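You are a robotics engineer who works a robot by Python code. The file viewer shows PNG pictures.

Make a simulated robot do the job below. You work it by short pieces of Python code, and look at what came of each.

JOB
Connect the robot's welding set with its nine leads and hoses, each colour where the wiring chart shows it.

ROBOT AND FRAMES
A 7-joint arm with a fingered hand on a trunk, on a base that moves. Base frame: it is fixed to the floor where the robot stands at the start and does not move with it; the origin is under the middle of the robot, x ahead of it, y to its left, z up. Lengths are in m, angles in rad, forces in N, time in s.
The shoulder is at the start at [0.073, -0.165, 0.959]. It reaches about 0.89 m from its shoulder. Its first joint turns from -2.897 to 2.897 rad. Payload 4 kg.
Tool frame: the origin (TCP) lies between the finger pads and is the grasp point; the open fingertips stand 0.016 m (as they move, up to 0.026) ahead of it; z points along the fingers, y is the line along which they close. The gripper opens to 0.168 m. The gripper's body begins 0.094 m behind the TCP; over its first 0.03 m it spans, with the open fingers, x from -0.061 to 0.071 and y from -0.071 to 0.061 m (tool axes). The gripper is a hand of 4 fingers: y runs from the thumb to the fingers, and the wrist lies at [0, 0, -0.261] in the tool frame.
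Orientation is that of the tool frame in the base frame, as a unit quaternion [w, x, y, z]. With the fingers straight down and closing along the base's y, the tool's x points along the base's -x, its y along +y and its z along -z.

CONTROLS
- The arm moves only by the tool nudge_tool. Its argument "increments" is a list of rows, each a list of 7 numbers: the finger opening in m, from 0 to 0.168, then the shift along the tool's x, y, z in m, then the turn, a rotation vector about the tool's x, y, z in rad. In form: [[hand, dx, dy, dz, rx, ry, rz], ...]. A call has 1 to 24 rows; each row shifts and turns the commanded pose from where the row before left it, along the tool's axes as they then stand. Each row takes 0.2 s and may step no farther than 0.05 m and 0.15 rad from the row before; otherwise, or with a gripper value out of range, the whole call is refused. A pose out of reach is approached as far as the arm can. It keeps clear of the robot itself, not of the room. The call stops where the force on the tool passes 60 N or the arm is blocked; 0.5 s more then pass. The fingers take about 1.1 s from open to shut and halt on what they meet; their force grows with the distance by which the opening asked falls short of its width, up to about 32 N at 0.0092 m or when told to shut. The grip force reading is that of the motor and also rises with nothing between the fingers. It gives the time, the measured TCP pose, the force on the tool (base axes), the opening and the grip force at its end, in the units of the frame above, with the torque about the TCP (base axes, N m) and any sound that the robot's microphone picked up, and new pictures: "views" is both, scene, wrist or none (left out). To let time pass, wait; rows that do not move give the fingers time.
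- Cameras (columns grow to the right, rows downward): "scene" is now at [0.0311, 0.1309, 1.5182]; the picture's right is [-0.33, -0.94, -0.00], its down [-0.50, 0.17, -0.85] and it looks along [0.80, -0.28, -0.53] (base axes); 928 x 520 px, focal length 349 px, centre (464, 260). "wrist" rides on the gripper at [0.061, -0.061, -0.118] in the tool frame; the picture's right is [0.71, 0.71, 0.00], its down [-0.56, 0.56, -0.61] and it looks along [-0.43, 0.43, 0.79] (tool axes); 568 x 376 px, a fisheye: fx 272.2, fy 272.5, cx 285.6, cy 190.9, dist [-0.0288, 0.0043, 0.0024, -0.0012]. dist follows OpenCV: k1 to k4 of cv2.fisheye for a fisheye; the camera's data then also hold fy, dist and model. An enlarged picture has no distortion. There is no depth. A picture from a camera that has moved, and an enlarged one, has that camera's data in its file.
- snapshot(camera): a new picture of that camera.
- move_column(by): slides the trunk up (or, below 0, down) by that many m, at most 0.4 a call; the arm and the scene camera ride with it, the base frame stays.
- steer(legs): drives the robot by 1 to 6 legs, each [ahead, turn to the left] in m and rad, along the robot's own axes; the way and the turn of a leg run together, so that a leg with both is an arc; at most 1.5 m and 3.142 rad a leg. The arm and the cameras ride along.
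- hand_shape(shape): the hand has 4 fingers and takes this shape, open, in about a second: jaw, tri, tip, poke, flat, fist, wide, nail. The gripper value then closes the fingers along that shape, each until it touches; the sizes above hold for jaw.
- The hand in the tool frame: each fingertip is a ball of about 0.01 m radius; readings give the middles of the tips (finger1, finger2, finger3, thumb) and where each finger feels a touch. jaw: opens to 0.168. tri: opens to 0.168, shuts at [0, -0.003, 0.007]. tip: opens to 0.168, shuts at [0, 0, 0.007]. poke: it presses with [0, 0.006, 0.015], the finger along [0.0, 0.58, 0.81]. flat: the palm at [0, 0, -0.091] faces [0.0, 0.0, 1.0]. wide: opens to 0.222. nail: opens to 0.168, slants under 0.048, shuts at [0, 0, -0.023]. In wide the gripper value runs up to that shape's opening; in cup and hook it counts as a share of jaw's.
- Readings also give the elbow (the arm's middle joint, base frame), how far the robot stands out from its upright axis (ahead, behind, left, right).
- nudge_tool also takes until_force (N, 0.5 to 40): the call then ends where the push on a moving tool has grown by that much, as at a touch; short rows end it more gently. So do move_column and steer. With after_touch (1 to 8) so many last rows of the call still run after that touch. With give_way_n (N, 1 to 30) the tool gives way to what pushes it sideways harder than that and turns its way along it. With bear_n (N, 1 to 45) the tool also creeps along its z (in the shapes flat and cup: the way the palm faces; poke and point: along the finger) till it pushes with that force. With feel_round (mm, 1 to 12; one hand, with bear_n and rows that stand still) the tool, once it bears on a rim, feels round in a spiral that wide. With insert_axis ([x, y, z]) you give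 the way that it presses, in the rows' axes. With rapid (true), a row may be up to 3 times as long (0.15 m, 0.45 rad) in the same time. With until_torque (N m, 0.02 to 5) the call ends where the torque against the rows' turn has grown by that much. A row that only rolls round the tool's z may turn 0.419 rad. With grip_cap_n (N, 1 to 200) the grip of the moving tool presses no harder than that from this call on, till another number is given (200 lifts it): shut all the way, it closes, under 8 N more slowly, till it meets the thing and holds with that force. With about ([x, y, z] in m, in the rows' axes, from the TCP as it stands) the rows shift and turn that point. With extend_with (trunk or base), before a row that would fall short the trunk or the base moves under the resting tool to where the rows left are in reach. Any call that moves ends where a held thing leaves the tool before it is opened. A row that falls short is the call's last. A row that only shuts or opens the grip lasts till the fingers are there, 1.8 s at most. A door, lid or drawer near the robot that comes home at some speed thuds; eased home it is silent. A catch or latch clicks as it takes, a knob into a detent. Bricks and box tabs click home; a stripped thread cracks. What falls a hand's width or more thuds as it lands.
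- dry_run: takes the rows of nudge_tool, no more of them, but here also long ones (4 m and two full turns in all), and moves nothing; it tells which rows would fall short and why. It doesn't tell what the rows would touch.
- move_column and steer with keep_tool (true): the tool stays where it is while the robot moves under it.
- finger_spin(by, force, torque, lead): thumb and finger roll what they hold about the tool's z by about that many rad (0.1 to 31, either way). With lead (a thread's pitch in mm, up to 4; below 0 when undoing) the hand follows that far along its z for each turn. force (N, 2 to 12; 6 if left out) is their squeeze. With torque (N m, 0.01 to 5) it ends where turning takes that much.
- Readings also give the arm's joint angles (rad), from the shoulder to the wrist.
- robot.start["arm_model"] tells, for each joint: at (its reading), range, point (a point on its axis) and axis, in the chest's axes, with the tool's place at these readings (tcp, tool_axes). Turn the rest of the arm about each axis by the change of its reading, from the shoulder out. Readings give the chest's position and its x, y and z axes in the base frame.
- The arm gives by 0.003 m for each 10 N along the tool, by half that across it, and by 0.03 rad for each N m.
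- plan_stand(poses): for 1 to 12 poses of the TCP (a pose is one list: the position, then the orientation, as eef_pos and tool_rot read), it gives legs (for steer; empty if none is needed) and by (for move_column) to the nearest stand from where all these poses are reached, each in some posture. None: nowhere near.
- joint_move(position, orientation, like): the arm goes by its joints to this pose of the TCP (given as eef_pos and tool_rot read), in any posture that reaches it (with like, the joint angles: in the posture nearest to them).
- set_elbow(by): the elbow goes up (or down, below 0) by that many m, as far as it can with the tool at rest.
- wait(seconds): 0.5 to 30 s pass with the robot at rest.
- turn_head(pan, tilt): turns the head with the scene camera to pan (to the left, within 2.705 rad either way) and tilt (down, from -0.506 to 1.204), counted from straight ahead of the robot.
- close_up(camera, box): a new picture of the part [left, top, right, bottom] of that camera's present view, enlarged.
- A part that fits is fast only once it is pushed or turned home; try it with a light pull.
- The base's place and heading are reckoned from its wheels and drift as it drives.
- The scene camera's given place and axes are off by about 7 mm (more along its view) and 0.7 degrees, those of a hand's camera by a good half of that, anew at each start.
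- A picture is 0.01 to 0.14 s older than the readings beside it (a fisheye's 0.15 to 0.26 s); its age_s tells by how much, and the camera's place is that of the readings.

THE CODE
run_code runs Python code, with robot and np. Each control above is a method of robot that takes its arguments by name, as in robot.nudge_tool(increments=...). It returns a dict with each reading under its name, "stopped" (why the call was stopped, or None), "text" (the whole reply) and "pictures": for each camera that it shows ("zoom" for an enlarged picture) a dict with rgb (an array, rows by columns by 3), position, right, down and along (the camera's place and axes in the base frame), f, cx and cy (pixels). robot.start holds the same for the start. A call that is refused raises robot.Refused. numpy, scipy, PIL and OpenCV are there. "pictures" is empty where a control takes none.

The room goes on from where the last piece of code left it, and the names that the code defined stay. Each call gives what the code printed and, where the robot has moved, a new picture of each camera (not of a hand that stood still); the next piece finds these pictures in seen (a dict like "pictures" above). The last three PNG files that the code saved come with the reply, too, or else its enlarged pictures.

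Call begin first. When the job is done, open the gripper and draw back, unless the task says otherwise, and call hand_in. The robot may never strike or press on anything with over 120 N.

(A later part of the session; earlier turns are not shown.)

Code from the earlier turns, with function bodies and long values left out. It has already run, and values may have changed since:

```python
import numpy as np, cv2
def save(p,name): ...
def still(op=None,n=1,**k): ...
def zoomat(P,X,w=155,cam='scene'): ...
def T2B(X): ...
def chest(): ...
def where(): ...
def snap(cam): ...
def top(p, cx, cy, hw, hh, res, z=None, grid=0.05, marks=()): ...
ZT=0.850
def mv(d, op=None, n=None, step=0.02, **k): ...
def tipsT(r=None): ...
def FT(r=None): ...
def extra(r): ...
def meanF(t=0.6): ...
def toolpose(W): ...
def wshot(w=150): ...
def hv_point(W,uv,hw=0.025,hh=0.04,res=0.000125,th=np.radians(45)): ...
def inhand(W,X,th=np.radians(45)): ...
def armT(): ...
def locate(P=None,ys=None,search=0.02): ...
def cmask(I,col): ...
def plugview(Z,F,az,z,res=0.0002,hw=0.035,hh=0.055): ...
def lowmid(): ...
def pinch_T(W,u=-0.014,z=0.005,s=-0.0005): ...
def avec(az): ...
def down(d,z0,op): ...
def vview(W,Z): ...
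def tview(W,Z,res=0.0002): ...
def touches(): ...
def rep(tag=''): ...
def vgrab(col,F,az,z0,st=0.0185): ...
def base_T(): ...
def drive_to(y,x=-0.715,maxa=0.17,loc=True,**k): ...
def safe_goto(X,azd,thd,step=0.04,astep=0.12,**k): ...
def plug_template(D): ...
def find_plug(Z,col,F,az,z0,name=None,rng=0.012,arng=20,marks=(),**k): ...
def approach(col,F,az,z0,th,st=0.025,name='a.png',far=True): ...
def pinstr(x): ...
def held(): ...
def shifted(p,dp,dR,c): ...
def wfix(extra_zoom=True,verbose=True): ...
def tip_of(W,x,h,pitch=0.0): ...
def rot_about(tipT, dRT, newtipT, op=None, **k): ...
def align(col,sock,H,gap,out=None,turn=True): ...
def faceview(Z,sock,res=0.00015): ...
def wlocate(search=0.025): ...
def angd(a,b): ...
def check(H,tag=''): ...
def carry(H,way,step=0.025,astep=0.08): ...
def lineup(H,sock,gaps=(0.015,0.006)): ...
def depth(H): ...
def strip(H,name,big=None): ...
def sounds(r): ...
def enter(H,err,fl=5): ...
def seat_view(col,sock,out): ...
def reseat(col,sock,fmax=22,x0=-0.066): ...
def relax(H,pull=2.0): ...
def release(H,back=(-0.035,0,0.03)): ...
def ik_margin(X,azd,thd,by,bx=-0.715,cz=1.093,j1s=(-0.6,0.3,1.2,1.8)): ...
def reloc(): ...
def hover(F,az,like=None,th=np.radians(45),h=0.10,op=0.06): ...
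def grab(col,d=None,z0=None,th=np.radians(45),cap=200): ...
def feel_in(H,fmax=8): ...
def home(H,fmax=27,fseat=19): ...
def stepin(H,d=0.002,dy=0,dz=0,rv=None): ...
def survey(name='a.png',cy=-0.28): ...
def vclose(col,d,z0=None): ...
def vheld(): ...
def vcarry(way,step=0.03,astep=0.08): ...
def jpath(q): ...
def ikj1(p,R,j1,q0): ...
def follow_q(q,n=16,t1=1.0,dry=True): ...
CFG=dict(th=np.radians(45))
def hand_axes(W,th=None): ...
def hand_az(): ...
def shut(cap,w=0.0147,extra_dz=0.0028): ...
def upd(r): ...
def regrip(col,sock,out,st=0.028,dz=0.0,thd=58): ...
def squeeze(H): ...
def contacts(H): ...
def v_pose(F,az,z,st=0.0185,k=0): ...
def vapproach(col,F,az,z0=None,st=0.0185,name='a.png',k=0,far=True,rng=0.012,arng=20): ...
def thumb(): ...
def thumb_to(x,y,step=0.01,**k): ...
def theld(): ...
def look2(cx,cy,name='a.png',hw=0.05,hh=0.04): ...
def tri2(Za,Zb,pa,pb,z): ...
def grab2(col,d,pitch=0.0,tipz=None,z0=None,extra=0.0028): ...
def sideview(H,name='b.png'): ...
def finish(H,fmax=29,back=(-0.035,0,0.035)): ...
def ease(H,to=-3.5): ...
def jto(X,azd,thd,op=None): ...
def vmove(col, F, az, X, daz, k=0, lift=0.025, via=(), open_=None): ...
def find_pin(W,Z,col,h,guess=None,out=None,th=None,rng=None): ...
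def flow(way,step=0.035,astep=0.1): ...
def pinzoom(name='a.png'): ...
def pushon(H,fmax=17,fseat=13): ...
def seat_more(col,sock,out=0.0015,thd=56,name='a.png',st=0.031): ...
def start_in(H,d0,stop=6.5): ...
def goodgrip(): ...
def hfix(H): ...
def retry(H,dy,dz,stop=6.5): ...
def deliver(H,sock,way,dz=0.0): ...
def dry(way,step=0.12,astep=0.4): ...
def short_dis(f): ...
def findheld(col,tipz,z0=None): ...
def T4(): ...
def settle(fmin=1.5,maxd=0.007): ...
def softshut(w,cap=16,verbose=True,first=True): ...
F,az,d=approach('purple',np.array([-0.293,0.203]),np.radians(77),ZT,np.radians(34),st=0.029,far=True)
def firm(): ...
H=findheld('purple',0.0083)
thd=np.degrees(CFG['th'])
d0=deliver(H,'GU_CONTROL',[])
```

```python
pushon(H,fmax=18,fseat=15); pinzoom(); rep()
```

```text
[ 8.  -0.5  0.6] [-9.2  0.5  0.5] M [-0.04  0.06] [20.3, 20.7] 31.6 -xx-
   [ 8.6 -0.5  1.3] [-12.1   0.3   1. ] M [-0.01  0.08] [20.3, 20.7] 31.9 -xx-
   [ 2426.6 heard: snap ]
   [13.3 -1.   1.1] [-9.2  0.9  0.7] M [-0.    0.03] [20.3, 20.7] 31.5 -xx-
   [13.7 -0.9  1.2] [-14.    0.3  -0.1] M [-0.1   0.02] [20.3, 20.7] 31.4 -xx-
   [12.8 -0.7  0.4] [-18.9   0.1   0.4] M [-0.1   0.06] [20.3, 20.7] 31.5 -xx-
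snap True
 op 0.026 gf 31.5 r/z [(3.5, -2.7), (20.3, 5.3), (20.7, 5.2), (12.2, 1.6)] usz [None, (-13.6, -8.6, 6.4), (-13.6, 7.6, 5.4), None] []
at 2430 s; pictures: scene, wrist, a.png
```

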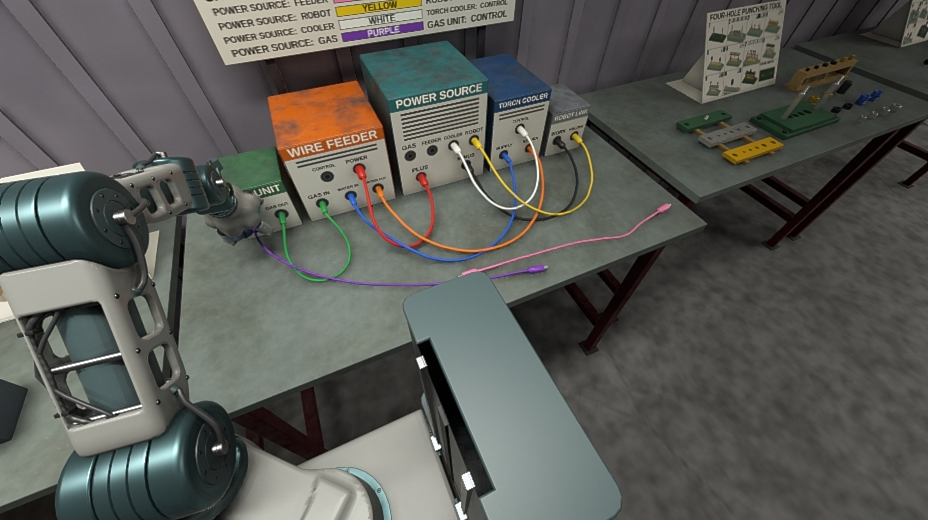

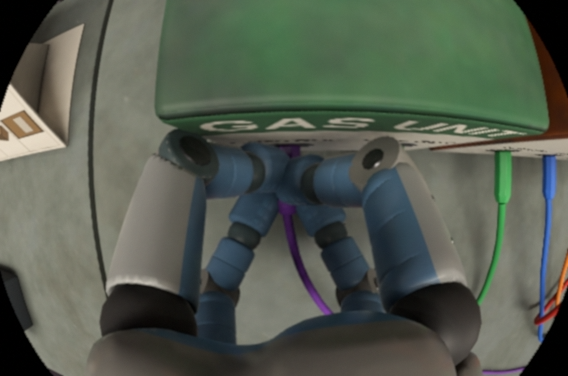

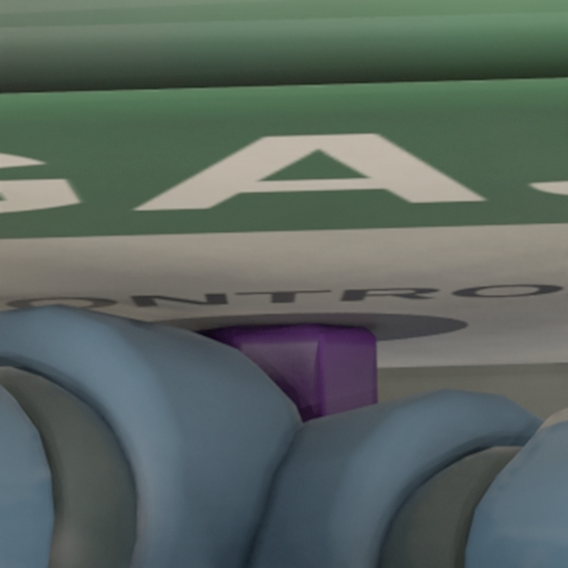

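```python
ease(H,-2)
print(relax(H))
o=release(H); save(o,'a.png')
```

```text
pull [11.9  0.   0.7] [ 3.6 -0.4 -0.7]
True
release [3.1 0.1 1.7] [ 0.4  0.1 -0.1] [ 1.1 -0.5 -0.7] []
at 2445 s; pictures: scene, wrist, a.png
```

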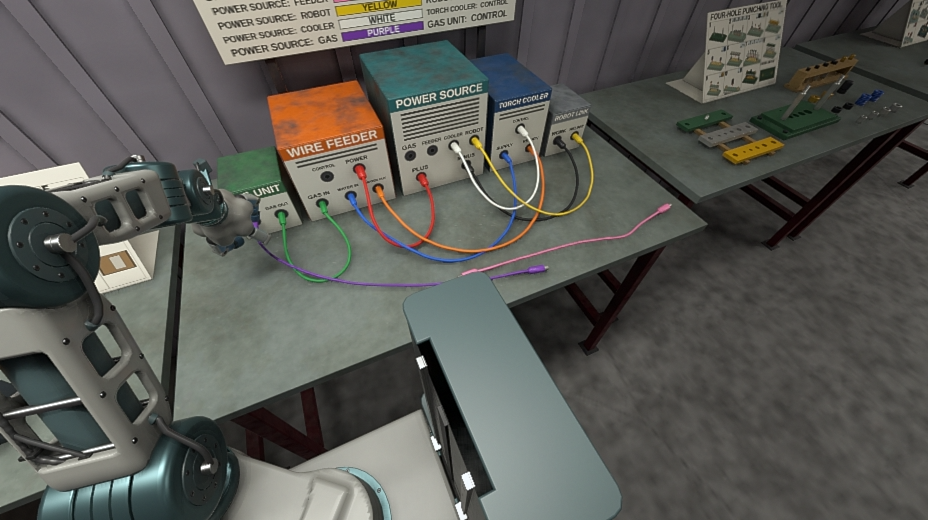

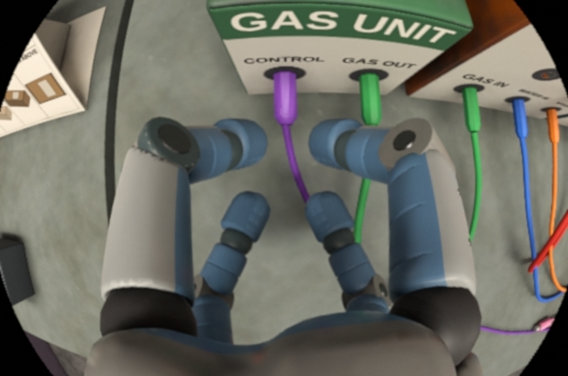

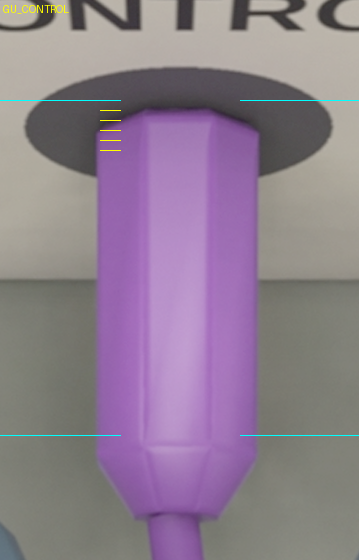

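```python
r=safe_goto([-0.17,0.12,1.03],0,34,op=0.047)
P=snap('scene')
Z=zoomat(P,T2B([-0.37,-0.40,ZT]),w=130)
im=top(Z,-0.36,-0.39,0.1,0.15,0.0004,z=ZT+0.008)
save(im,'a.png')
```

```text
at 2446 s; pictures: scene, wrist, a.png
```

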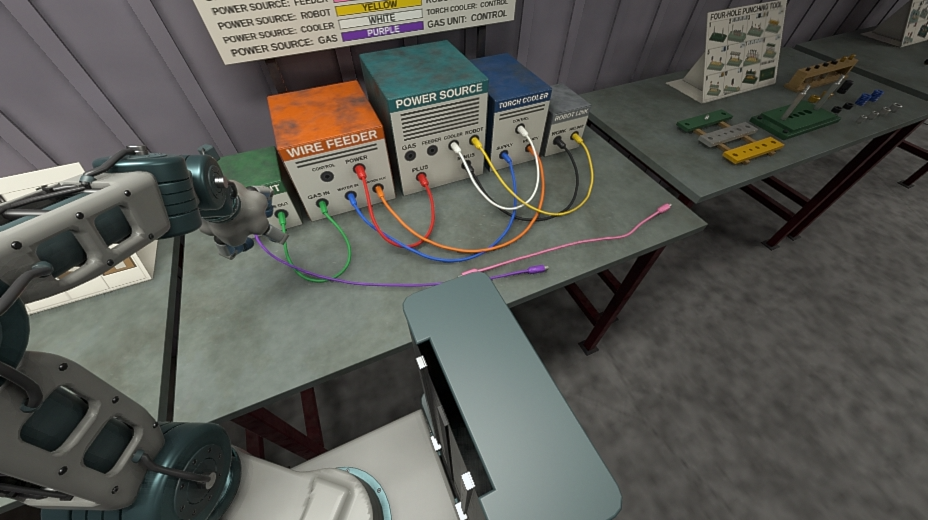

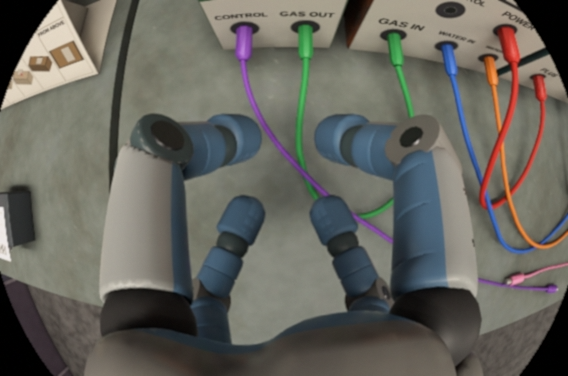

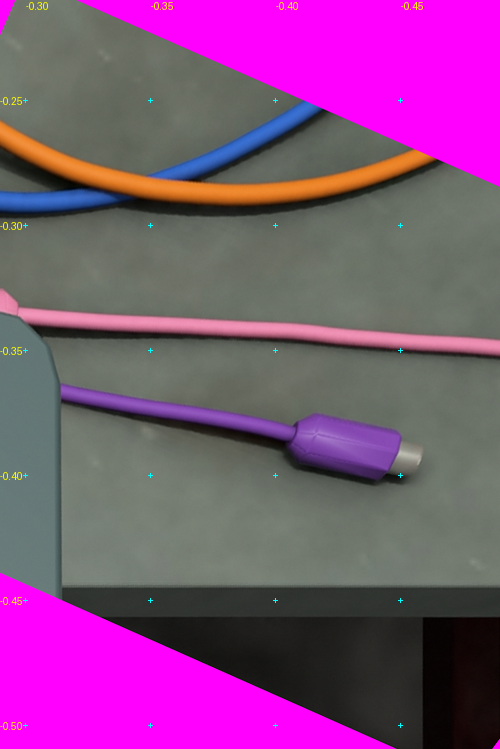

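```python
F,az,info=find_plug(Z,'purple',np.array([-0.392,-0.447]),np.radians(-100),ZT)
print(F,np.degrees(az),info)
print(ik_margin([-0.388,-0.425,0.875],np.degrees(az),34,0.041,bx=-0.70))
way=[([-0.27,-0.03,1.03],-35,34),([-0.35,-0.25,1.0],-75,34),([-0.388,-0.42,0.975],np.degrees(az),34)]
dry(way+[([-0.388,-0.425,0.872],np.degrees(az),34)])
```

```text
[-0.3903 -0.4467  0.8583] -101.50431064512078 {'score': np.float64(0.77)}
(array([0.93, 1.74, 1.14, 0.83, 0.44, 0.63, 2.66]), np.float64(0.34))
[0, 0, 1, 1, 2, 2, 3] every row is in reach
at 2446 s; pictures: scene, wrist
```

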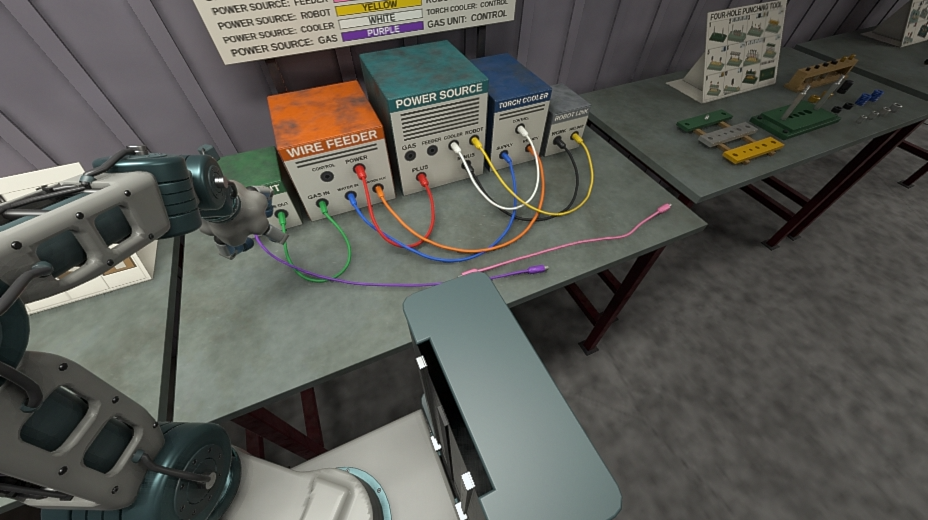

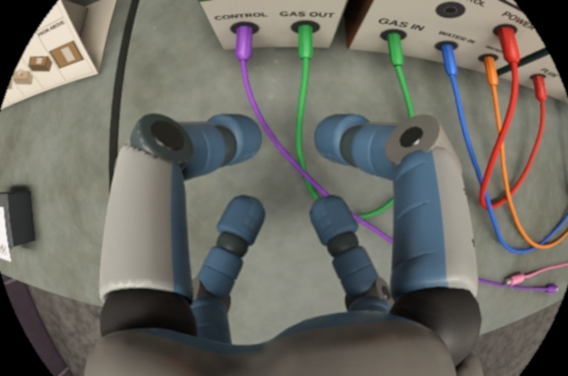

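```python
r=flow(way); where()
if r is not None and not r['stopped']:
    F,az,d=approach('purple',F,az,ZT,np.radians(34),st=0.029,far=True)
    where()
```

```text
tcp T [-0.3862 -0.4223  0.9782] zaxis [-0.114 -0.551 -0.827] q [1.44, 1.215, 0.585, 1.454, 0.445, 0.576, 2.705] F [-1.  -0.3  0.6] op 0.0464 0.1 chestT [-0.702  0.04   1.087]
far [-0.3932 -0.4446  0.8583] -102.2 {'score': np.float64(0.89)}
near [-0.3923 -0.445   0.8583] -102.2 {'score': np.float64(0.82)} d [ 0.0029 -0.0021 -0.0311]
tcp T [-0.3894 -0.4249  0.9005] zaxis [-0.113 -0.546 -0.83 ] q [1.419, 1.257, 0.724, 1.503, 0.391, 0.405, 2.789] F [0.  0.9 0.5] op 0.0456 0.1 chestT [-0.702  0.04   1.087]
at 2453 s; pictures: scene, wrist, a.png
```

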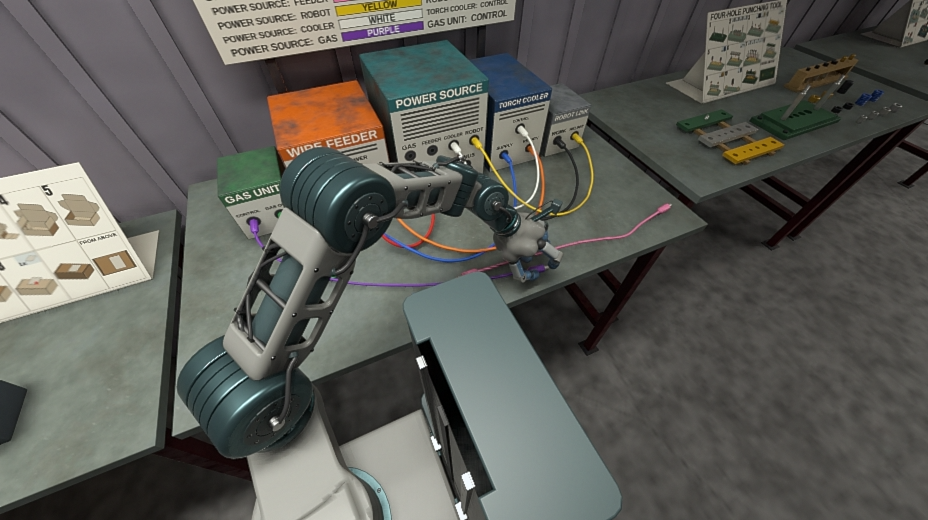

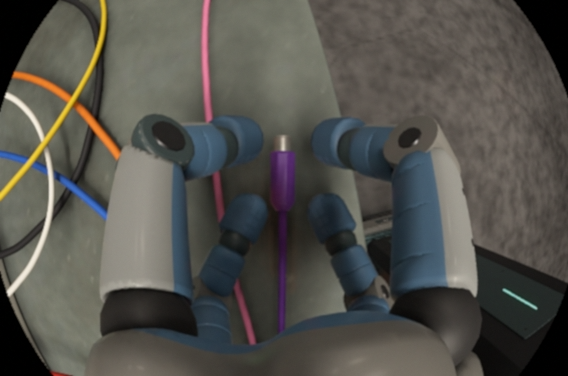

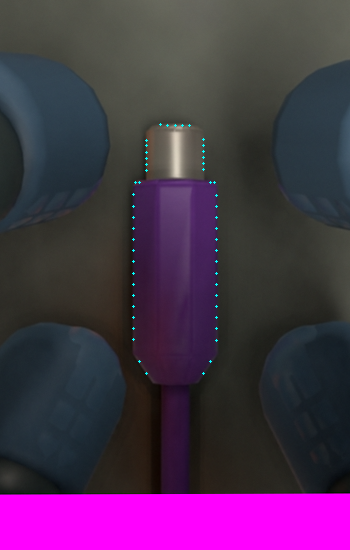

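```python
down(d,ZT,0.0166*1.42+0.0125); print('down',(tipsT()[1:3,2]-ZT).round(4),FT().round(1))
settle(fmin=2.0)
softshut(0.0166,16)
firm()
H=findheld('purple',0.0083)
mv([0,0,0.025],n=2); rep('lifted')
```

```text
down [0.0109 0.0112] [0.  0.6 2.2]
settled op 0.0358 gf 0.1 r/z [(26.8, 6.5), (26.6, 7.4), (27.3, 6.5), (26.7, 7.4)] usz [None, (-24.4, -15.6, 17.4), (-24.0, 15.7, 17.8), None] []
   h [0.011  0.0113] 2.0
op0.0329 op 0.0326 gf 0.0 r/z [(27.0, 6.7), (25.6, 7.0), (25.3, 6.9), (26.1, 6.8)] usz [None, None, (-22.9, 14.3, 18.5), None] []
   h [0.0123 0.0126] [ 0.1 -0.1  0.5]
op0.0297 op 0.0293 gf 0.0 r/z [(23.6, 6.6), (24.2, 7.5), (23.7, 7.3), (24.1, 7.6)] usz [None, (-19.2, -11.5, 13.1), (-19.9, 10.9, 12.5), None] []
   h [0.0111 0.012 ] [-0.1  0.8  1.5]
op0.0265 op 0.0266 gf 0.1 r/z [(21.3, 5.5), (22.4, 6.5), (23.4, 7.2), (22.1, 6.7)] usz [None, (-18.2, -8.9, 11.0), (-18.7, 9.5, 11.6), None] []
   h [0.0122 0.0115] [ 0.6 -0.5  2.8]
op0.0233 op 0.0236 gf 0.1 r/z [(18.4, 5.8), (21.8, 6.8), (22.3, 6.9), (19.8, 6.6)] usz [None, (-17.3, -10.9, 10.6), (-17.7, 10.0, 9.7), None] []
   h [0.0124 0.0125] [0.3 0.2 2.3]
op0.0201 op 0.0197 gf 0.1 r/z [(17.1, 6.7), (21.8, 6.8), (22.3, 6.9), (17.8, 5.8)] usz [None, (-16.1, -8.8, 10.4), (-16.9, 9.8, 9.9), None] []
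   h [0.0126 0.0127] [0.9 0.5 3.9]
op0.0169 op 0.0197 gf 5.0 r/z [(11.7, 2.6), (21.8, 6.8), (20.9, 7.2), (13.9, 3.3)] usz [None, (-15.3, -8.2, 7.3), (-16.0, 8.5, 7.6), None] []
   h [0.0124 0.0124] [1.  0.7 3.3]
cap8 op 0.0183 gf 8.6 r/z [(9.6, 2.9), (20.4, 7.0), (20.9, 7.2), (12.0, 4.5)] usz [None, (-16.3, -7.6, 7.5), (-16.4, 7.9, 8.0), None] []
cap16 op 0.0191 gf 15.8 r/z [(8.0, 2.3), (20.4, 7.0), (20.1, 6.5), (10.9, 2.9)] usz [None, (-14.4, -8.3, 6.8), (-13.4, 9.0, 6.7), None] []
cap24 op 0.0191 gf 24.1 r/z [(6.8, 1.9), (19.3, 6.3), (20.1, 6.5), (10.5, 1.3)] usz [None, (-14.2, -8.4, 6.7), (-13.7, 7.6, 6.3), None] []
cap200 op 0.0196 gf 32.4 r/z [(5.5, -0.1), (19.3, 6.3), (19.7, 5.9), (10.5, 1.3)] usz [None, (-14.2, -8.8, 6.5), (-14.1, 8.8, 6.0), None] []
h -0.0162 a 35.9 s -0.7 yaw -0.0 sc 0.985 0.88 F [-1.1  0.1 -0.3]
lifted op 0.0196 gf 32.2 r/z [(5.5, -0.1), (19.3, 6.3), (19.7, 5.9), (10.5, 1.3)] usz [None, (-14.4, -8.8, 6.0), (-13.9, 8.6, 6.0), None] []
at 2473 s; pictures: scene, wrist, 3033_zoom.png
```

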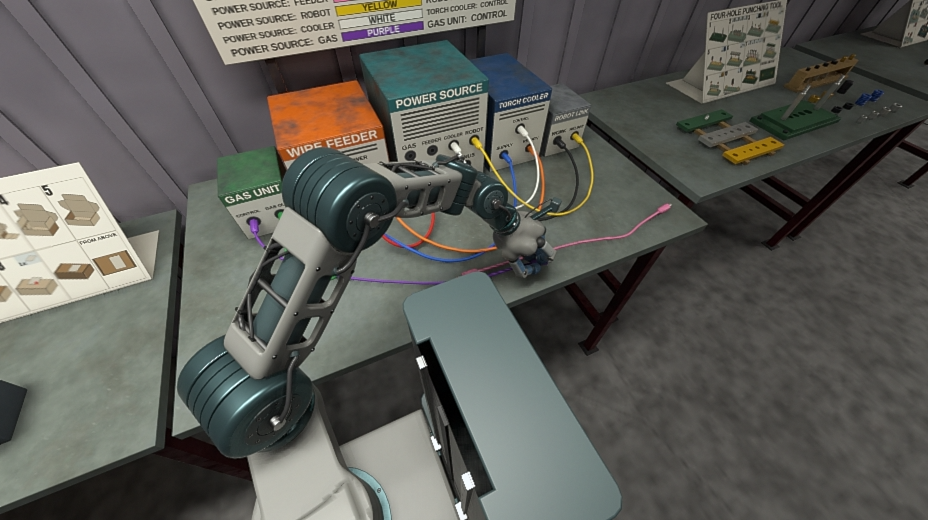

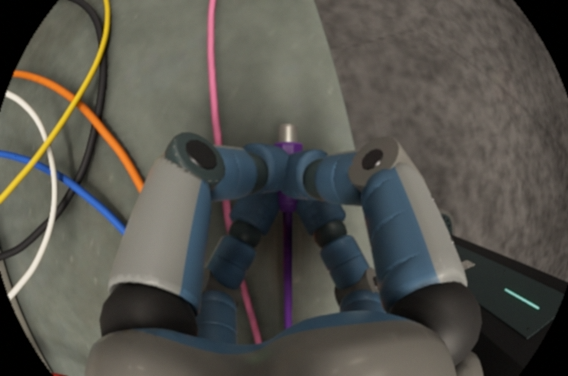

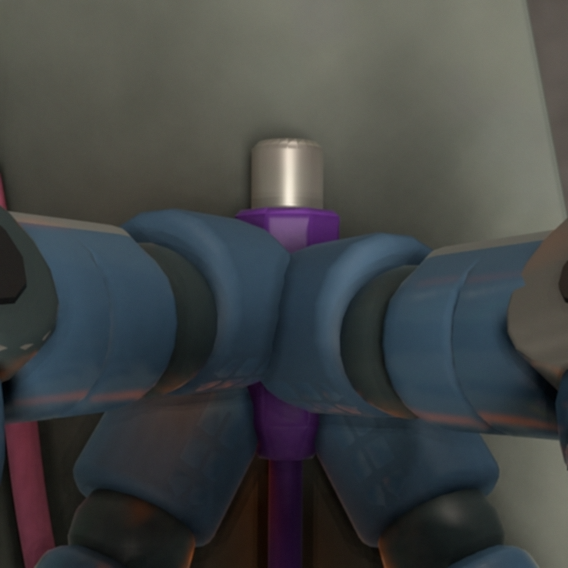

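```python
hfix(H)
thd=np.degrees(CFG['th'])
r=flow([([-0.375,-0.385,0.94],-97,thd),([-0.33,-0.33,0.995],-72,thd)],step=0.025,astep=0.08)
rep('mid')
if r is not None and held():
    r=flow([([-0.245,-0.285,1.005],-35,thd),([-0.14,-0.26,1.0],-2,thd)],step=0.025,astep=0.08)
    print(check(H)); where()
```

```text
h -0.0162 by contacts -0.0177
mid op 0.0196 gf 31.6 r/z [(5.5, -0.1), (19.3, 6.3), (19.7, 5.9), (10.5, 1.3)] usz [None, (-14.8, -9.1, 6.2), (-14.4, 8.4, 6.8), None] []
 op 0.0196 gf 32.2 r/z [(5.5, -0.1), (19.3, 6.3), (19.7, 5.9), (10.5, 1.3)] usz [None, (-14.8, -8.6, 5.6), (-13.8, 7.7, 6.1), None] []
      a 36.1 s -0.4 yaw 0.6 sc 0.991 0.84
True
tcp T [-0.1389 -0.2602  0.9995] zaxis [ 0.559 -0.021 -0.829] q [1.529, 1.122, 0.593, 1.368, -0.693, 0.717, 1.901] F [ 0.2 -0.2 -0.6] op 0.0196 32.2 chestT [-0.702  0.041  1.087]
at 2483 s; pictures: scene, wrist, 3041_zoom.png
```

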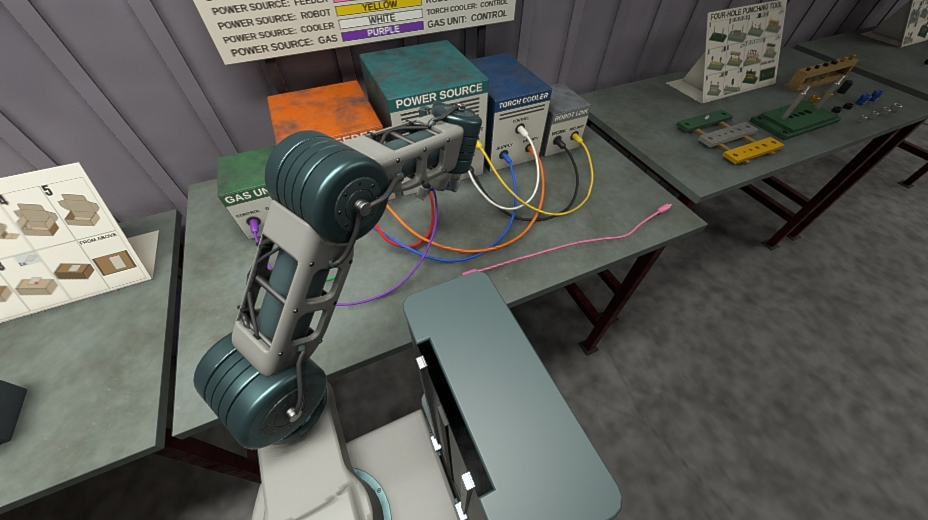

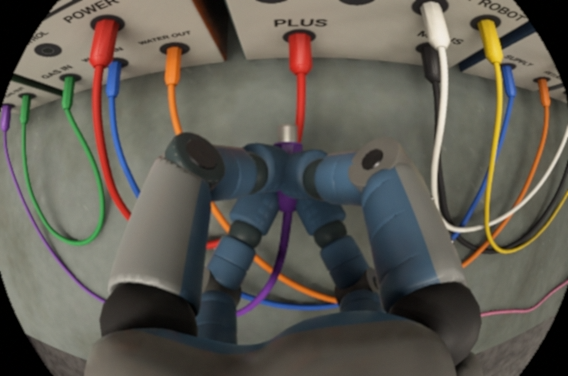

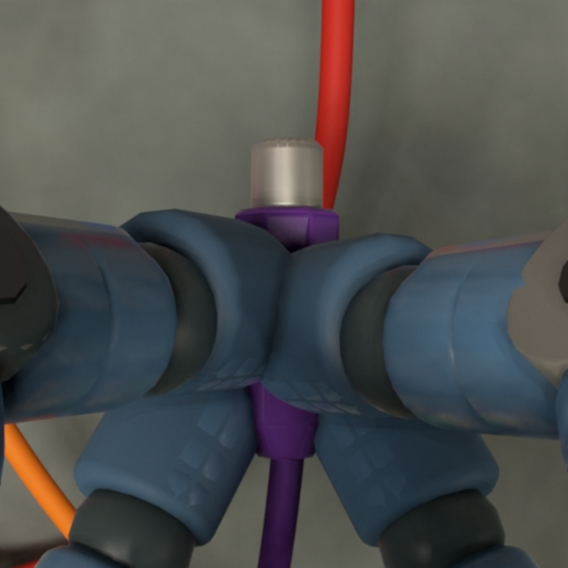

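```python
d0=deliver(H,'PS_GAS',[])
print(d0)
dd=start_in(H,d0); pinzoom()
```

```text
arrived op 0.0196 gf 31.3 r/z [(5.5, -0.1), (19.3, 6.3), (19.7, 5.9), (10.5, 1.3)] usz [None, (-13.6, -8.5, 5.8), (-14.2, 8.4, 5.6), None] []
wfix ['PS_FEEDER', 'PS_GAS', 'WF_CONTROL'] dp [-0.1 -3.4  0.5] dr [-0.2  0.3 -1.1] res 0.37
 pin a 36.4 s -0.5 yaw 0.3 sc 0.994 sc 0.91 tip-sock mm [-24.   -4.   -0.3] axis [ 1.    -0.001  0.001] seen
wfix ['PS_FEEDER', 'PS_GAS', 'WF_CONTROL'] dp [ 0.2 -4.8 -0.1] dr [-1.4  0.5  0.8] res 0.74
 pin a 36.5 s -0.7 yaw -0.2 sc 1.002 tip-sock [-13.1  -0.2   0.6] True
enter [ 1.5 -0.4 -1.1] [-1.4 -0.1 -0.2] []
 op 0.0196 gf 32.3 r/z [(5.5, -0.1), (19.3, 6.3), (19.7, 5.9), (10.5, 1.3)] usz [None, (-14.6, -8.9, 5.5), (-14.1, 8.7, 5.8), None] []
   contact [-44.   -4.6   2.9]
   contact [-43.3  13.    3. ]
1.4916372112454157
   [ 1.5 -0.  -1.1] [-3.3 -0.3  0.3] M [-0.01  0.04] [19.3, 19.7] 31.6 -xx-
   [ 1.5 -1.7  0.1] [-7.9  0.7  0. ] M [0.05 0.04] [19.3, 19.7] 32.1 -xx-
at 2498 s; pictures: scene, wrist, a.png
```

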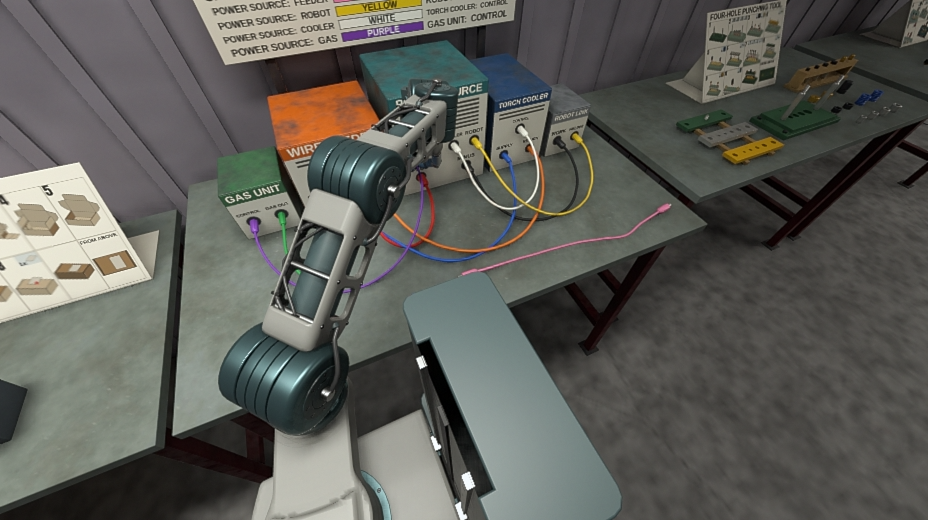

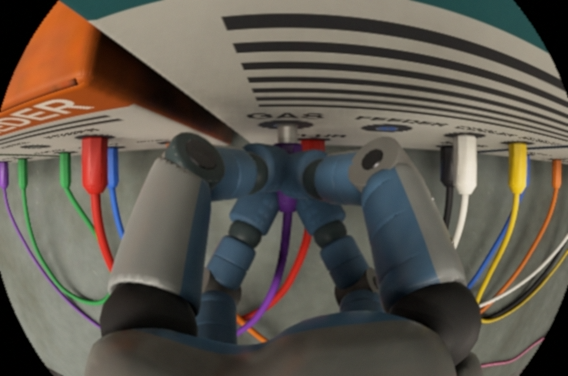

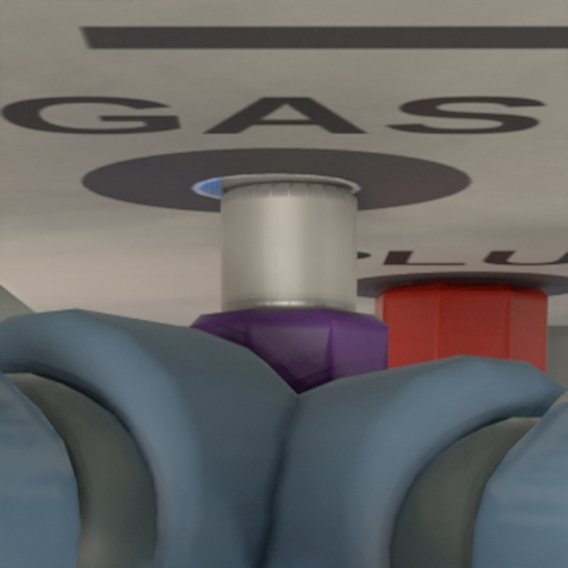

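```python
dd=retry(H,0.0011,0.0013); pinzoom()
```

```text
[-0.1  1.  -0.9] [ 0.1  0.2 -0.1] M [-0.03 -0.01] [19.3, 19.7] 32.3 -xx-
   [ 0.5 -1.4  1.3] [ 0.2  0.3 -0.5] M [-0.02 -0.02] [19.3, 19.7] 32.2 -xx-
   [ 0.2  0.7 -0.4] [-0.5  0.5  0.7] M [0.05 0.  ] [19.3, 19.7] 31.6 -xx-
   [ 0.9  1.3 -0.2] [-3.2  0.3  0.2] M [-0.02  0.02] [19.3, 19.7] 32.0 -xx-
   [ 3.   0.6 -1.2] [-4.1  1.1  1.1] M [-0.01  0.05] [19.3, 19.7] 31.7 -xx-
   [3.1 0.  0.9] [-4.8  0.5  0. ] M [-0.06  0.07] [19.3, 19.7] 31.7 -xx-
   [ 5.2  0.7 -0.8] [-7.2  0.6  0.8] M [-0.06  0.  ] [19.3, 19.7] 32.6 -xx-
at 2510 s; pictures: scene, wrist, a.png
```

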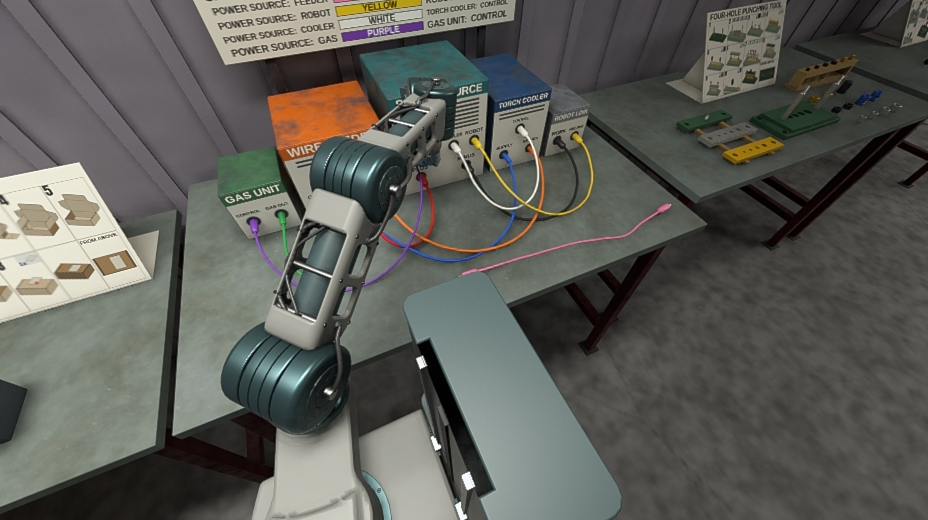

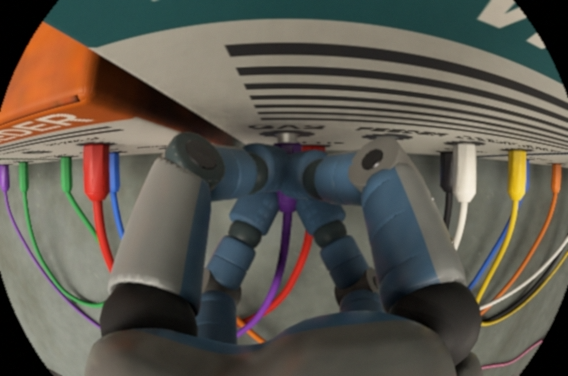

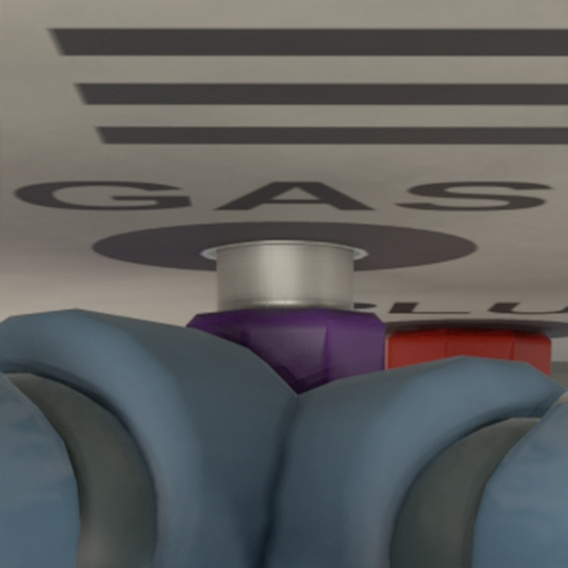

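```python
pushon(H,fmax=18,fseat=15); pinzoom(); rep()
```

```text
[ 5.9  1.  -0.2] [-9.7  1.3  0.8] M [-0.06  0.01] [19.3, 19.7] 31.9 -xx-
   [ 7.8  0.4 -0.5] [-11.3   2.    0.4] M [-0.05  0.06] [19.3, 19.7] 31.7 -xx-
   [ 2515.6 heard: snap ]
   [9.5 1.4 1.1] [-9.3  1.5  1.3] M [-0.04  0.04] [19.3, 19.7] 32.2 -xx-
   [9.8 1.1 1.1] [-14.7   3.5   1.6] M [-0.05  0.02] [19.3, 20.0] 32.1 -xx-
   [10.   1.   1.2] [-19.4   4.2   2. ] M [-0.08 -0.04] [19.3, 20.0] 32.2 -xx-
snap True
 op 0.0195 gf 32.2 r/z [(5.5, -0.1), (19.3, 6.3), (20.0, 7.4), (10.5, 1.3)] usz [None, (-14.2, -8.6, 5.8), (-14.4, 8.6, 8.0), None] []
at 2519 s; pictures: scene, wrist, a.png
```

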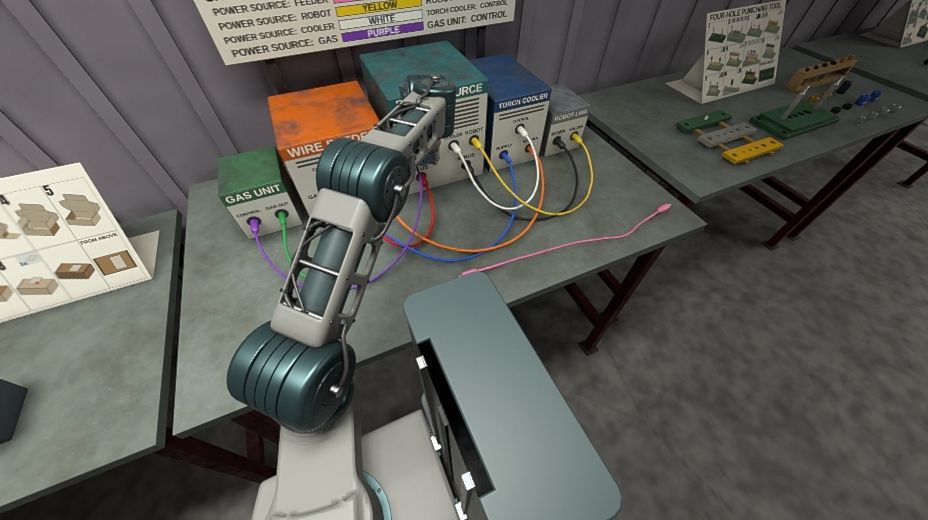

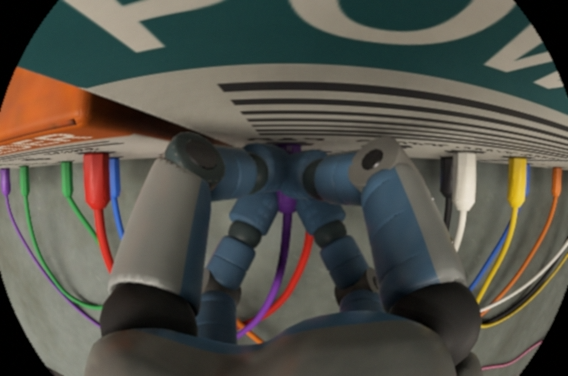

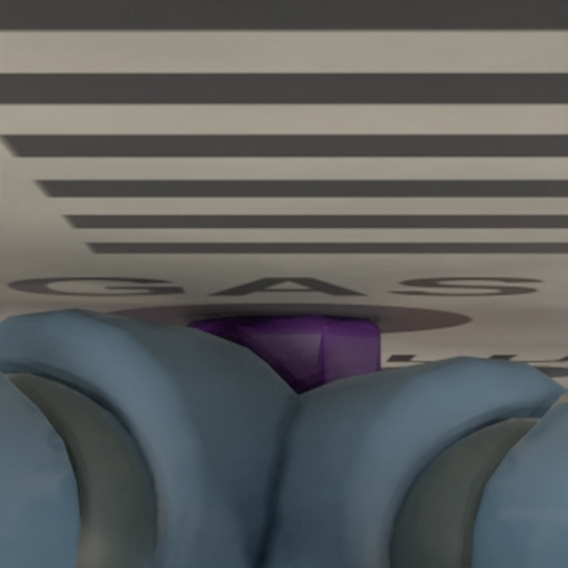

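```python
ease(H,-2)
print(relax(H))
o=release(H); save(o,'a.png')
```

```text
pull [8.9 1.8 0.7] [ 2.4 -0.7  1.3]
True
release [0.9 0.2 2.4] [0.4 0.3 0.2] [ 0.4 -0.9 -0.6] []
at 2534 s; pictures: scene, wrist, a.png
```

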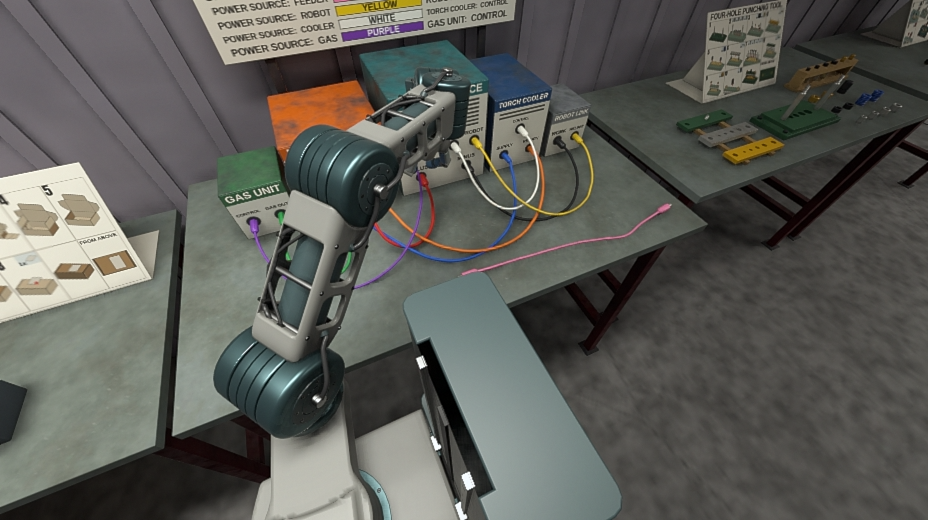

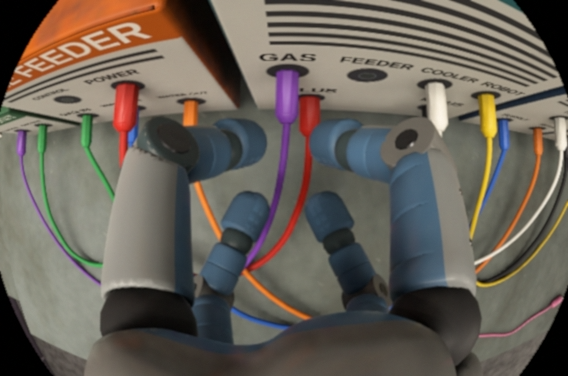

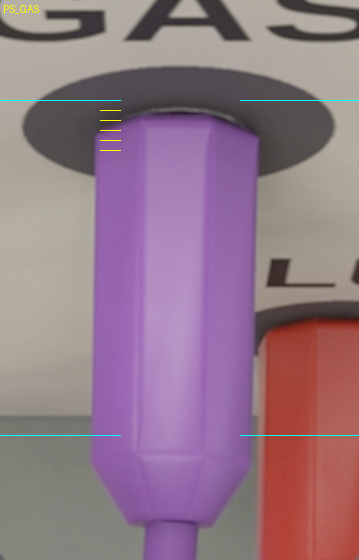

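```python
H=seat_more('purple','PS_GAS',0.0013)
```

```text
d [ 0.008  -0.0014 -0.0204] 0.038
at [-1.3  0.   1.9] [-1.6 -0.1 -0.2] 0.035 
closed op 0.0282 gf 31.8 r/z [(5.7, -2.2), (18.2, 4.3), (21.0, 5.2), (10.4, -0.1)] usz [None, (-13.4, -7.4, 4.1), (-14.7, 9.8, 4.5), None] []
[-0.1  1.6 -3. ]
   contact [-31.5  -5.6   1.7]
   contact [-30.8  11.    0.3]
   [12.4  1.5 -1.2] [-3.   2.1 -3.2] M [-0.06 -0.02] [18.2, 21.0] 31.6 -xx-
   [12.4  0.1  0.4] [-9.7  4.1 -3.5] M [-0.08 -0.01] [18.2, 21.0] 32.1 -xx-
   [12.6  0.   0.3] [-13.5   3.7  -3.4] M [-0.14 -0.03] [18.2, 21.0] 32.4 -xx-
   [12.8 -0.2  0.2] [-17.4   4.9  -3.5] M [-0.16 -0.04] [18.2, 21.0] 32.1 -xx-
snap True
release [0.7 0.9 0.1] [-0.2  0.6  0.8] [ 0.5 -0.1  0.2] []
at 2564 s; pictures: scene, wrist, a.png
```

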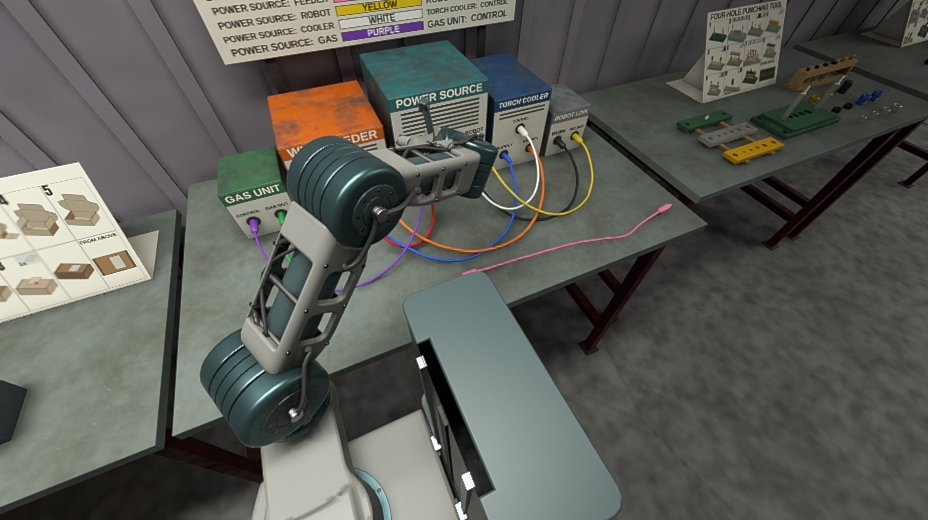

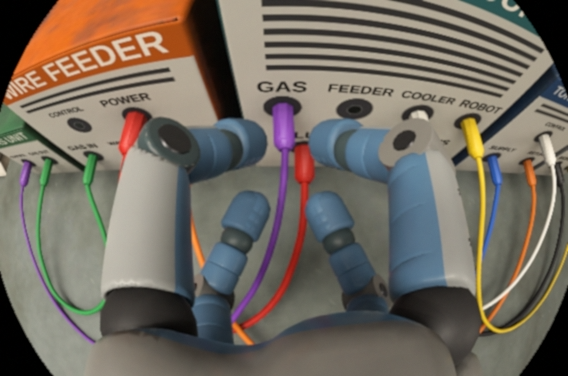

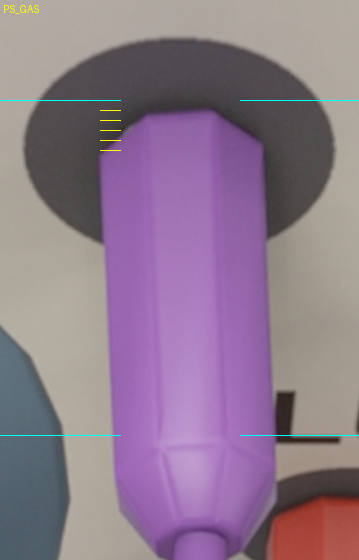

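```python
r=safe_goto([-0.2,-0.2,1.08],0,34,op=0.047)
def mm(X,a,by,th=34):
    m=ik_margin(X,a,th,by,bx=-0.70)
    return None if m is None else (np.round(m[0],2).tolist(),float(m[1]))
for by in (0.041,-0.2,-0.3,-0.4):
    print(by)
    for X,a in (([-0.333,-0.28,0.875],90),([-0.33,-0.1,0.875],70),([-0.33,-0.28,0.875],45),([-0.06,-0.042,0.995],0),([-0.34,-0.52,0.875],-95),([-0.06,-0.321,0.995],0)):
        print('   ',X,a,mm(X,a,by))
for f in (drive_to,wlocate,wfix): short_dis(f)
```

```text
0.041
    [-0.333, -0.28, 0.875] 90 None
    [-0.33, -0.1, 0.875] 70 ([1.59, 1.25, 0.6, 1.91, -0.69, 1.01, 0.39], 0.66)
    [-0.33, -0.28, 0.875] 45 ([1.92, 1.11, 0.88, 1.42, -0.98, 1.02, 0.92], 0.49)
    [-0.06, -0.042, 0.995] 0 ([0.78, 1.46, 0.64, 1.32, -0.46, 0.65, 2.06], 0.89)
    [-0.34, -0.52, 0.875] -95 ([1.46, 1.23, 1.22, 0.69, 0.37, 0.67, 2.57], 0.43)
    [-0.06, -0.321, 0.995] 0 ([1.96, 0.52, 0.86, 0.93, -0.7, 0.82, 2.09], 0.76)
-0.2
    [-0.333, -0.28, 0.875] 90 ([1.01, 1.71, 0.83, 1.49, -0.86, 1.27, 0.4], 0.6)
    [-0.33, -0.1, 0.875] 70 ([0.47, 2.03, 0.55, 2.02, -0.72, 0.78, 0.67], 0.33)
    [-0.33, -0.28, 0.875] 45 ([1.39, 1.54, 0.41, 2.28, -0.65, 0.69, 0.57], 0.29)
    [-0.06, -0.042, 0.995] 0 ([0.46, 1.25, 0.48, 1.56, -0.09, 0.51, 2.29], 0.72)
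    [-0.34, -0.52, 0.875] -95 ([0.31, 2.07, 1.06, 1.0, 0.53, 0.59, 2.8], 0.21)
    [-0.06, -0.321, 0.995] 0 ([0.88, 1.44, 0.68, 1.25, -0.51, 0.68, 2.04], 0.92)
-0.3
    [-0.333, -0.28, 0.875] 90 ([0.74, 1.83, 0.7, 1.74, -0.74, 1.11, 0.39], 0.52)
    [-0.33, -0.1, 0.875] 70 ([0.4, 1.86, 0.42, 2.26, -0.67, 0.56, 0.79], 0.31)
    [-0.33, -0.28, 0.875] 45 ([0.4, 2.28, 0.59, 1.96, -0.74, 0.66, 0.91], 0.07)
    [-0.06, -0.042, 0.995] 0 ([0.02, 1.48, 0.76, 1.1, 0.05, 0.69, 2.38], 0.62)
    [-0.34, -0.52, 0.875] -95 ([-0.07, 2.21, 0.98, 1.17, 0.64, 0.59, 2.97], 0.03)
    [-0.06, -0.321, 0.995] 0 ([0.66, 1.47, 0.58, 1.41, -0.36, 0.6, 2.09], 0.89)
-0.4
    [-0.333, -0.28, 0.875] 90 ([0.58, 1.81, 0.57, 1.98, -0.69, 0.93, 0.46], 0.55)
    [-0.33, -0.1, 0.875] 70 ([-0.38, 2.21, 0.65, 1.83, -0.68, 0.49, 1.26], 0.15)
    [-0.33, -0.28, 0.875] 45 ([0.24, 2.22, 0.44, 2.22, -0.67, 0.45, 0.99], 0.14)
    [-0.06, -0.042, 0.995] 0 ([0.07, 1.2, 0.81, 1.01, 0.23, 0.73, 2.46], 0.55)
    [-0.34, -0.52, 0.875] -95 None
    [-0.06, -0.321, 0.995] 0 ([0.52, 1.38, 0.5, 1.53, -0.21, 0.53, 2.19], 0.81)
def drive_to
   base_T call0 unpack_sequence unpack_sequence =>x0, y0 =>h, y y0 - =>dy
   abs dy call1 0.015 bool(<) pop_jump_if_false loc pop_jump_if_false locate call0 return_value None return_value
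   abs x, x0 - call1 0.008 bool(>) pop_jump_if_false x, x0 - jump_forward 0.0 =>dx
   np .clip np .arctan dx, dy / call1 maxa unary_negative maxa call3 =>a np .pi 2 / a - =>h1
   build_list0 =>legs
   abs h1, h - call1 0.025 bool(>) pop_jump_if_false legs .append 0 float h1, h - call1 build_list2 call1 jump_forward
   h =>h1
   legs .append float dy np .sin h1 call1 / call1 0 build_list2 call1
   abs h1 np .pi 2 / - call1 0.035 bool(>) pop_jump_if_false legs .append 0 float np .pi 2 / h1 - call1 build_list2 call1
   upd robot .steer () 'legs' legs build_map1 k dict_merge call1 call1 =>r extra r call1 get_iter l swap build_list0 swap get_iter for_iter =>l, l .startswith 'touch' call1 pop_jump_if_false jump_backward l list_append jump_backward end_for =>ex =>l
   ex pop_jump_if_true r 'stopped' [] pop_jump_if_false print 'steer' ex, r 'stopped' [] call3
   loc pop_jump_if_false locate 0.028 ('search',) call1 return_value return_const
   swap
   swap =>l reraise
def wlocate
   snap 'wrist' call1 =>W, W zoom 'wrist' build_list0 (157, 0, 417, 172) list_extend call2 zoom 'wrist' build_list0 (40, 0, 300, 172) list_extend call2 zoom 'wrist' build_list0 (270, 0, 530, 172) list_extend call2 build_list4 =>pics
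   dict TF call1 =>old collect pics, search call2 get_iter o swap build_list0 swap get_iter for_iter =>o, o 1 [] USED contains_op pop_jump_if_true jump_backward o list_append jump_backward end_for =>ob =>o
   len ob get_iter _ k swap build_set0 swap get_iter for_iter unpack_sequence =>_, k =>_, k set_add jump_backward end_for swap =>k =>_ call1 3 bool(<) pop_jump_if_false print 'wlocate: too few' len ob call1 call2 W return_value
   fitTF ob call1 =>e collect pics 0.008 call2 get_iter o swap build_list0 swap get_iter for_iter =>o, o 1 [] USED contains_op pop_jump_if_true jump_backward o list_append jump_backward end_for =>ob =>o fitTF ob call1 =>e
   print 'wlocate' len ob call1 len ob get_iter _ k swap build_set0 swap get_iter for_iter unpack_sequence =>_, k =>_, k set_add jump_backward end_for swap =>k =>_ call1 'rms' round e 5 call2 'shift' TF 'o' [] old 'o' [] - .round 4 call1 round TF 'yaw' [] old 'yaw' [] - 4 call2 'base' base_T call0 call10
   W return_value
   swap
   swap =>o reraise
   swap
   swap =>k =>_ reraise
   swap
   swap =>o reraise
   swap
   swap =>k =>_ reraise
def wfix
   make_cell make_cell
   snap 'wrist' call1 =>W zoom 'wrist' build_list0 (212, 90, 362, 190) list_extend call2 =>Z, W Z build_list2 =>pics
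   extra_zoom pop_jump_if_false pics .append zoom 'wrist' build_list0 (157, 0, 417, 172) list_extend call2 call1
   build_list0 =>ob
   pics get_iter for_iter =>Q
   SK get_iter for_iter =>k
   k USED contains_op pop_jump_if_true np .linalg .norm T2B SK k [] call1 W 'position' [] - call1 0.33 bool(>) pop_jump_if_false jump_backward
   find_socket Q T2B SK k [] call1 0.009 ('search',) call3 =>f
   f pop_jump_if_true jump_backward abs f 'rad' [] 0.0162 - call1 0.001 bool(<) pop_jump_if_true jump_backward ob .append Q, k ray Q, f 'uv' [] call2 1 [] Q, W is_op pop_jump_if_false 0.00025 jump_forward 0.00015 build_tuple4 call1 jump_backward
   end_for jump_backward
   end_for
   W 'position' [] =>c
   c ob build_tuple2 <code object f at 0x55a240de2540, file "<string>", line 15> make_function set_function_attribute =>f
   least_squares f np .zeros 6 call1 0.001 'soft_l1' 2 ('x_scale', 'loss', 'f_scale') call5 =>s Rot .from_rotvec s .x 3 None binary_slice call1 .as_matrix call0 =>dR
   verbose pop_jump_if_false print 'wfix' sorted ob get_iter _ k swap build_set0 swap get_iter for_iter unpack_sequence =>_, k =>_, k set_add jump_backward end_for swap =>k =>_ call1 'dp' Rz TF 'yaw' [] unary_negative call1 s .x None 3 binary_slice @ 1000 * .round 1 call1 'dr' s .x 3 None binary_slice 1000 * .round 1 call1 'res' ob pop_jump_if_false round float np .sqrt s .fun None -6 binary_slice 2 ** .mean call0 call1 call1 2 call2 jump_forward None call8
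   shifted W, s .x None 3 binary_slice dR c call4 shifted Z, s .x None 3 binary_slice dR c call4 ob get_iter _ k swap build_set0 swap get_iter for_iter unpack_sequence =>_, k =>_, k set_add jump_backward end_for swap =>k =>_ build_tuple3 return_value
   swap
   swap =>k =>_ reraise
   swap
   swap =>k =>_ reraise
at 2566 s; pictures: scene, wrist
```

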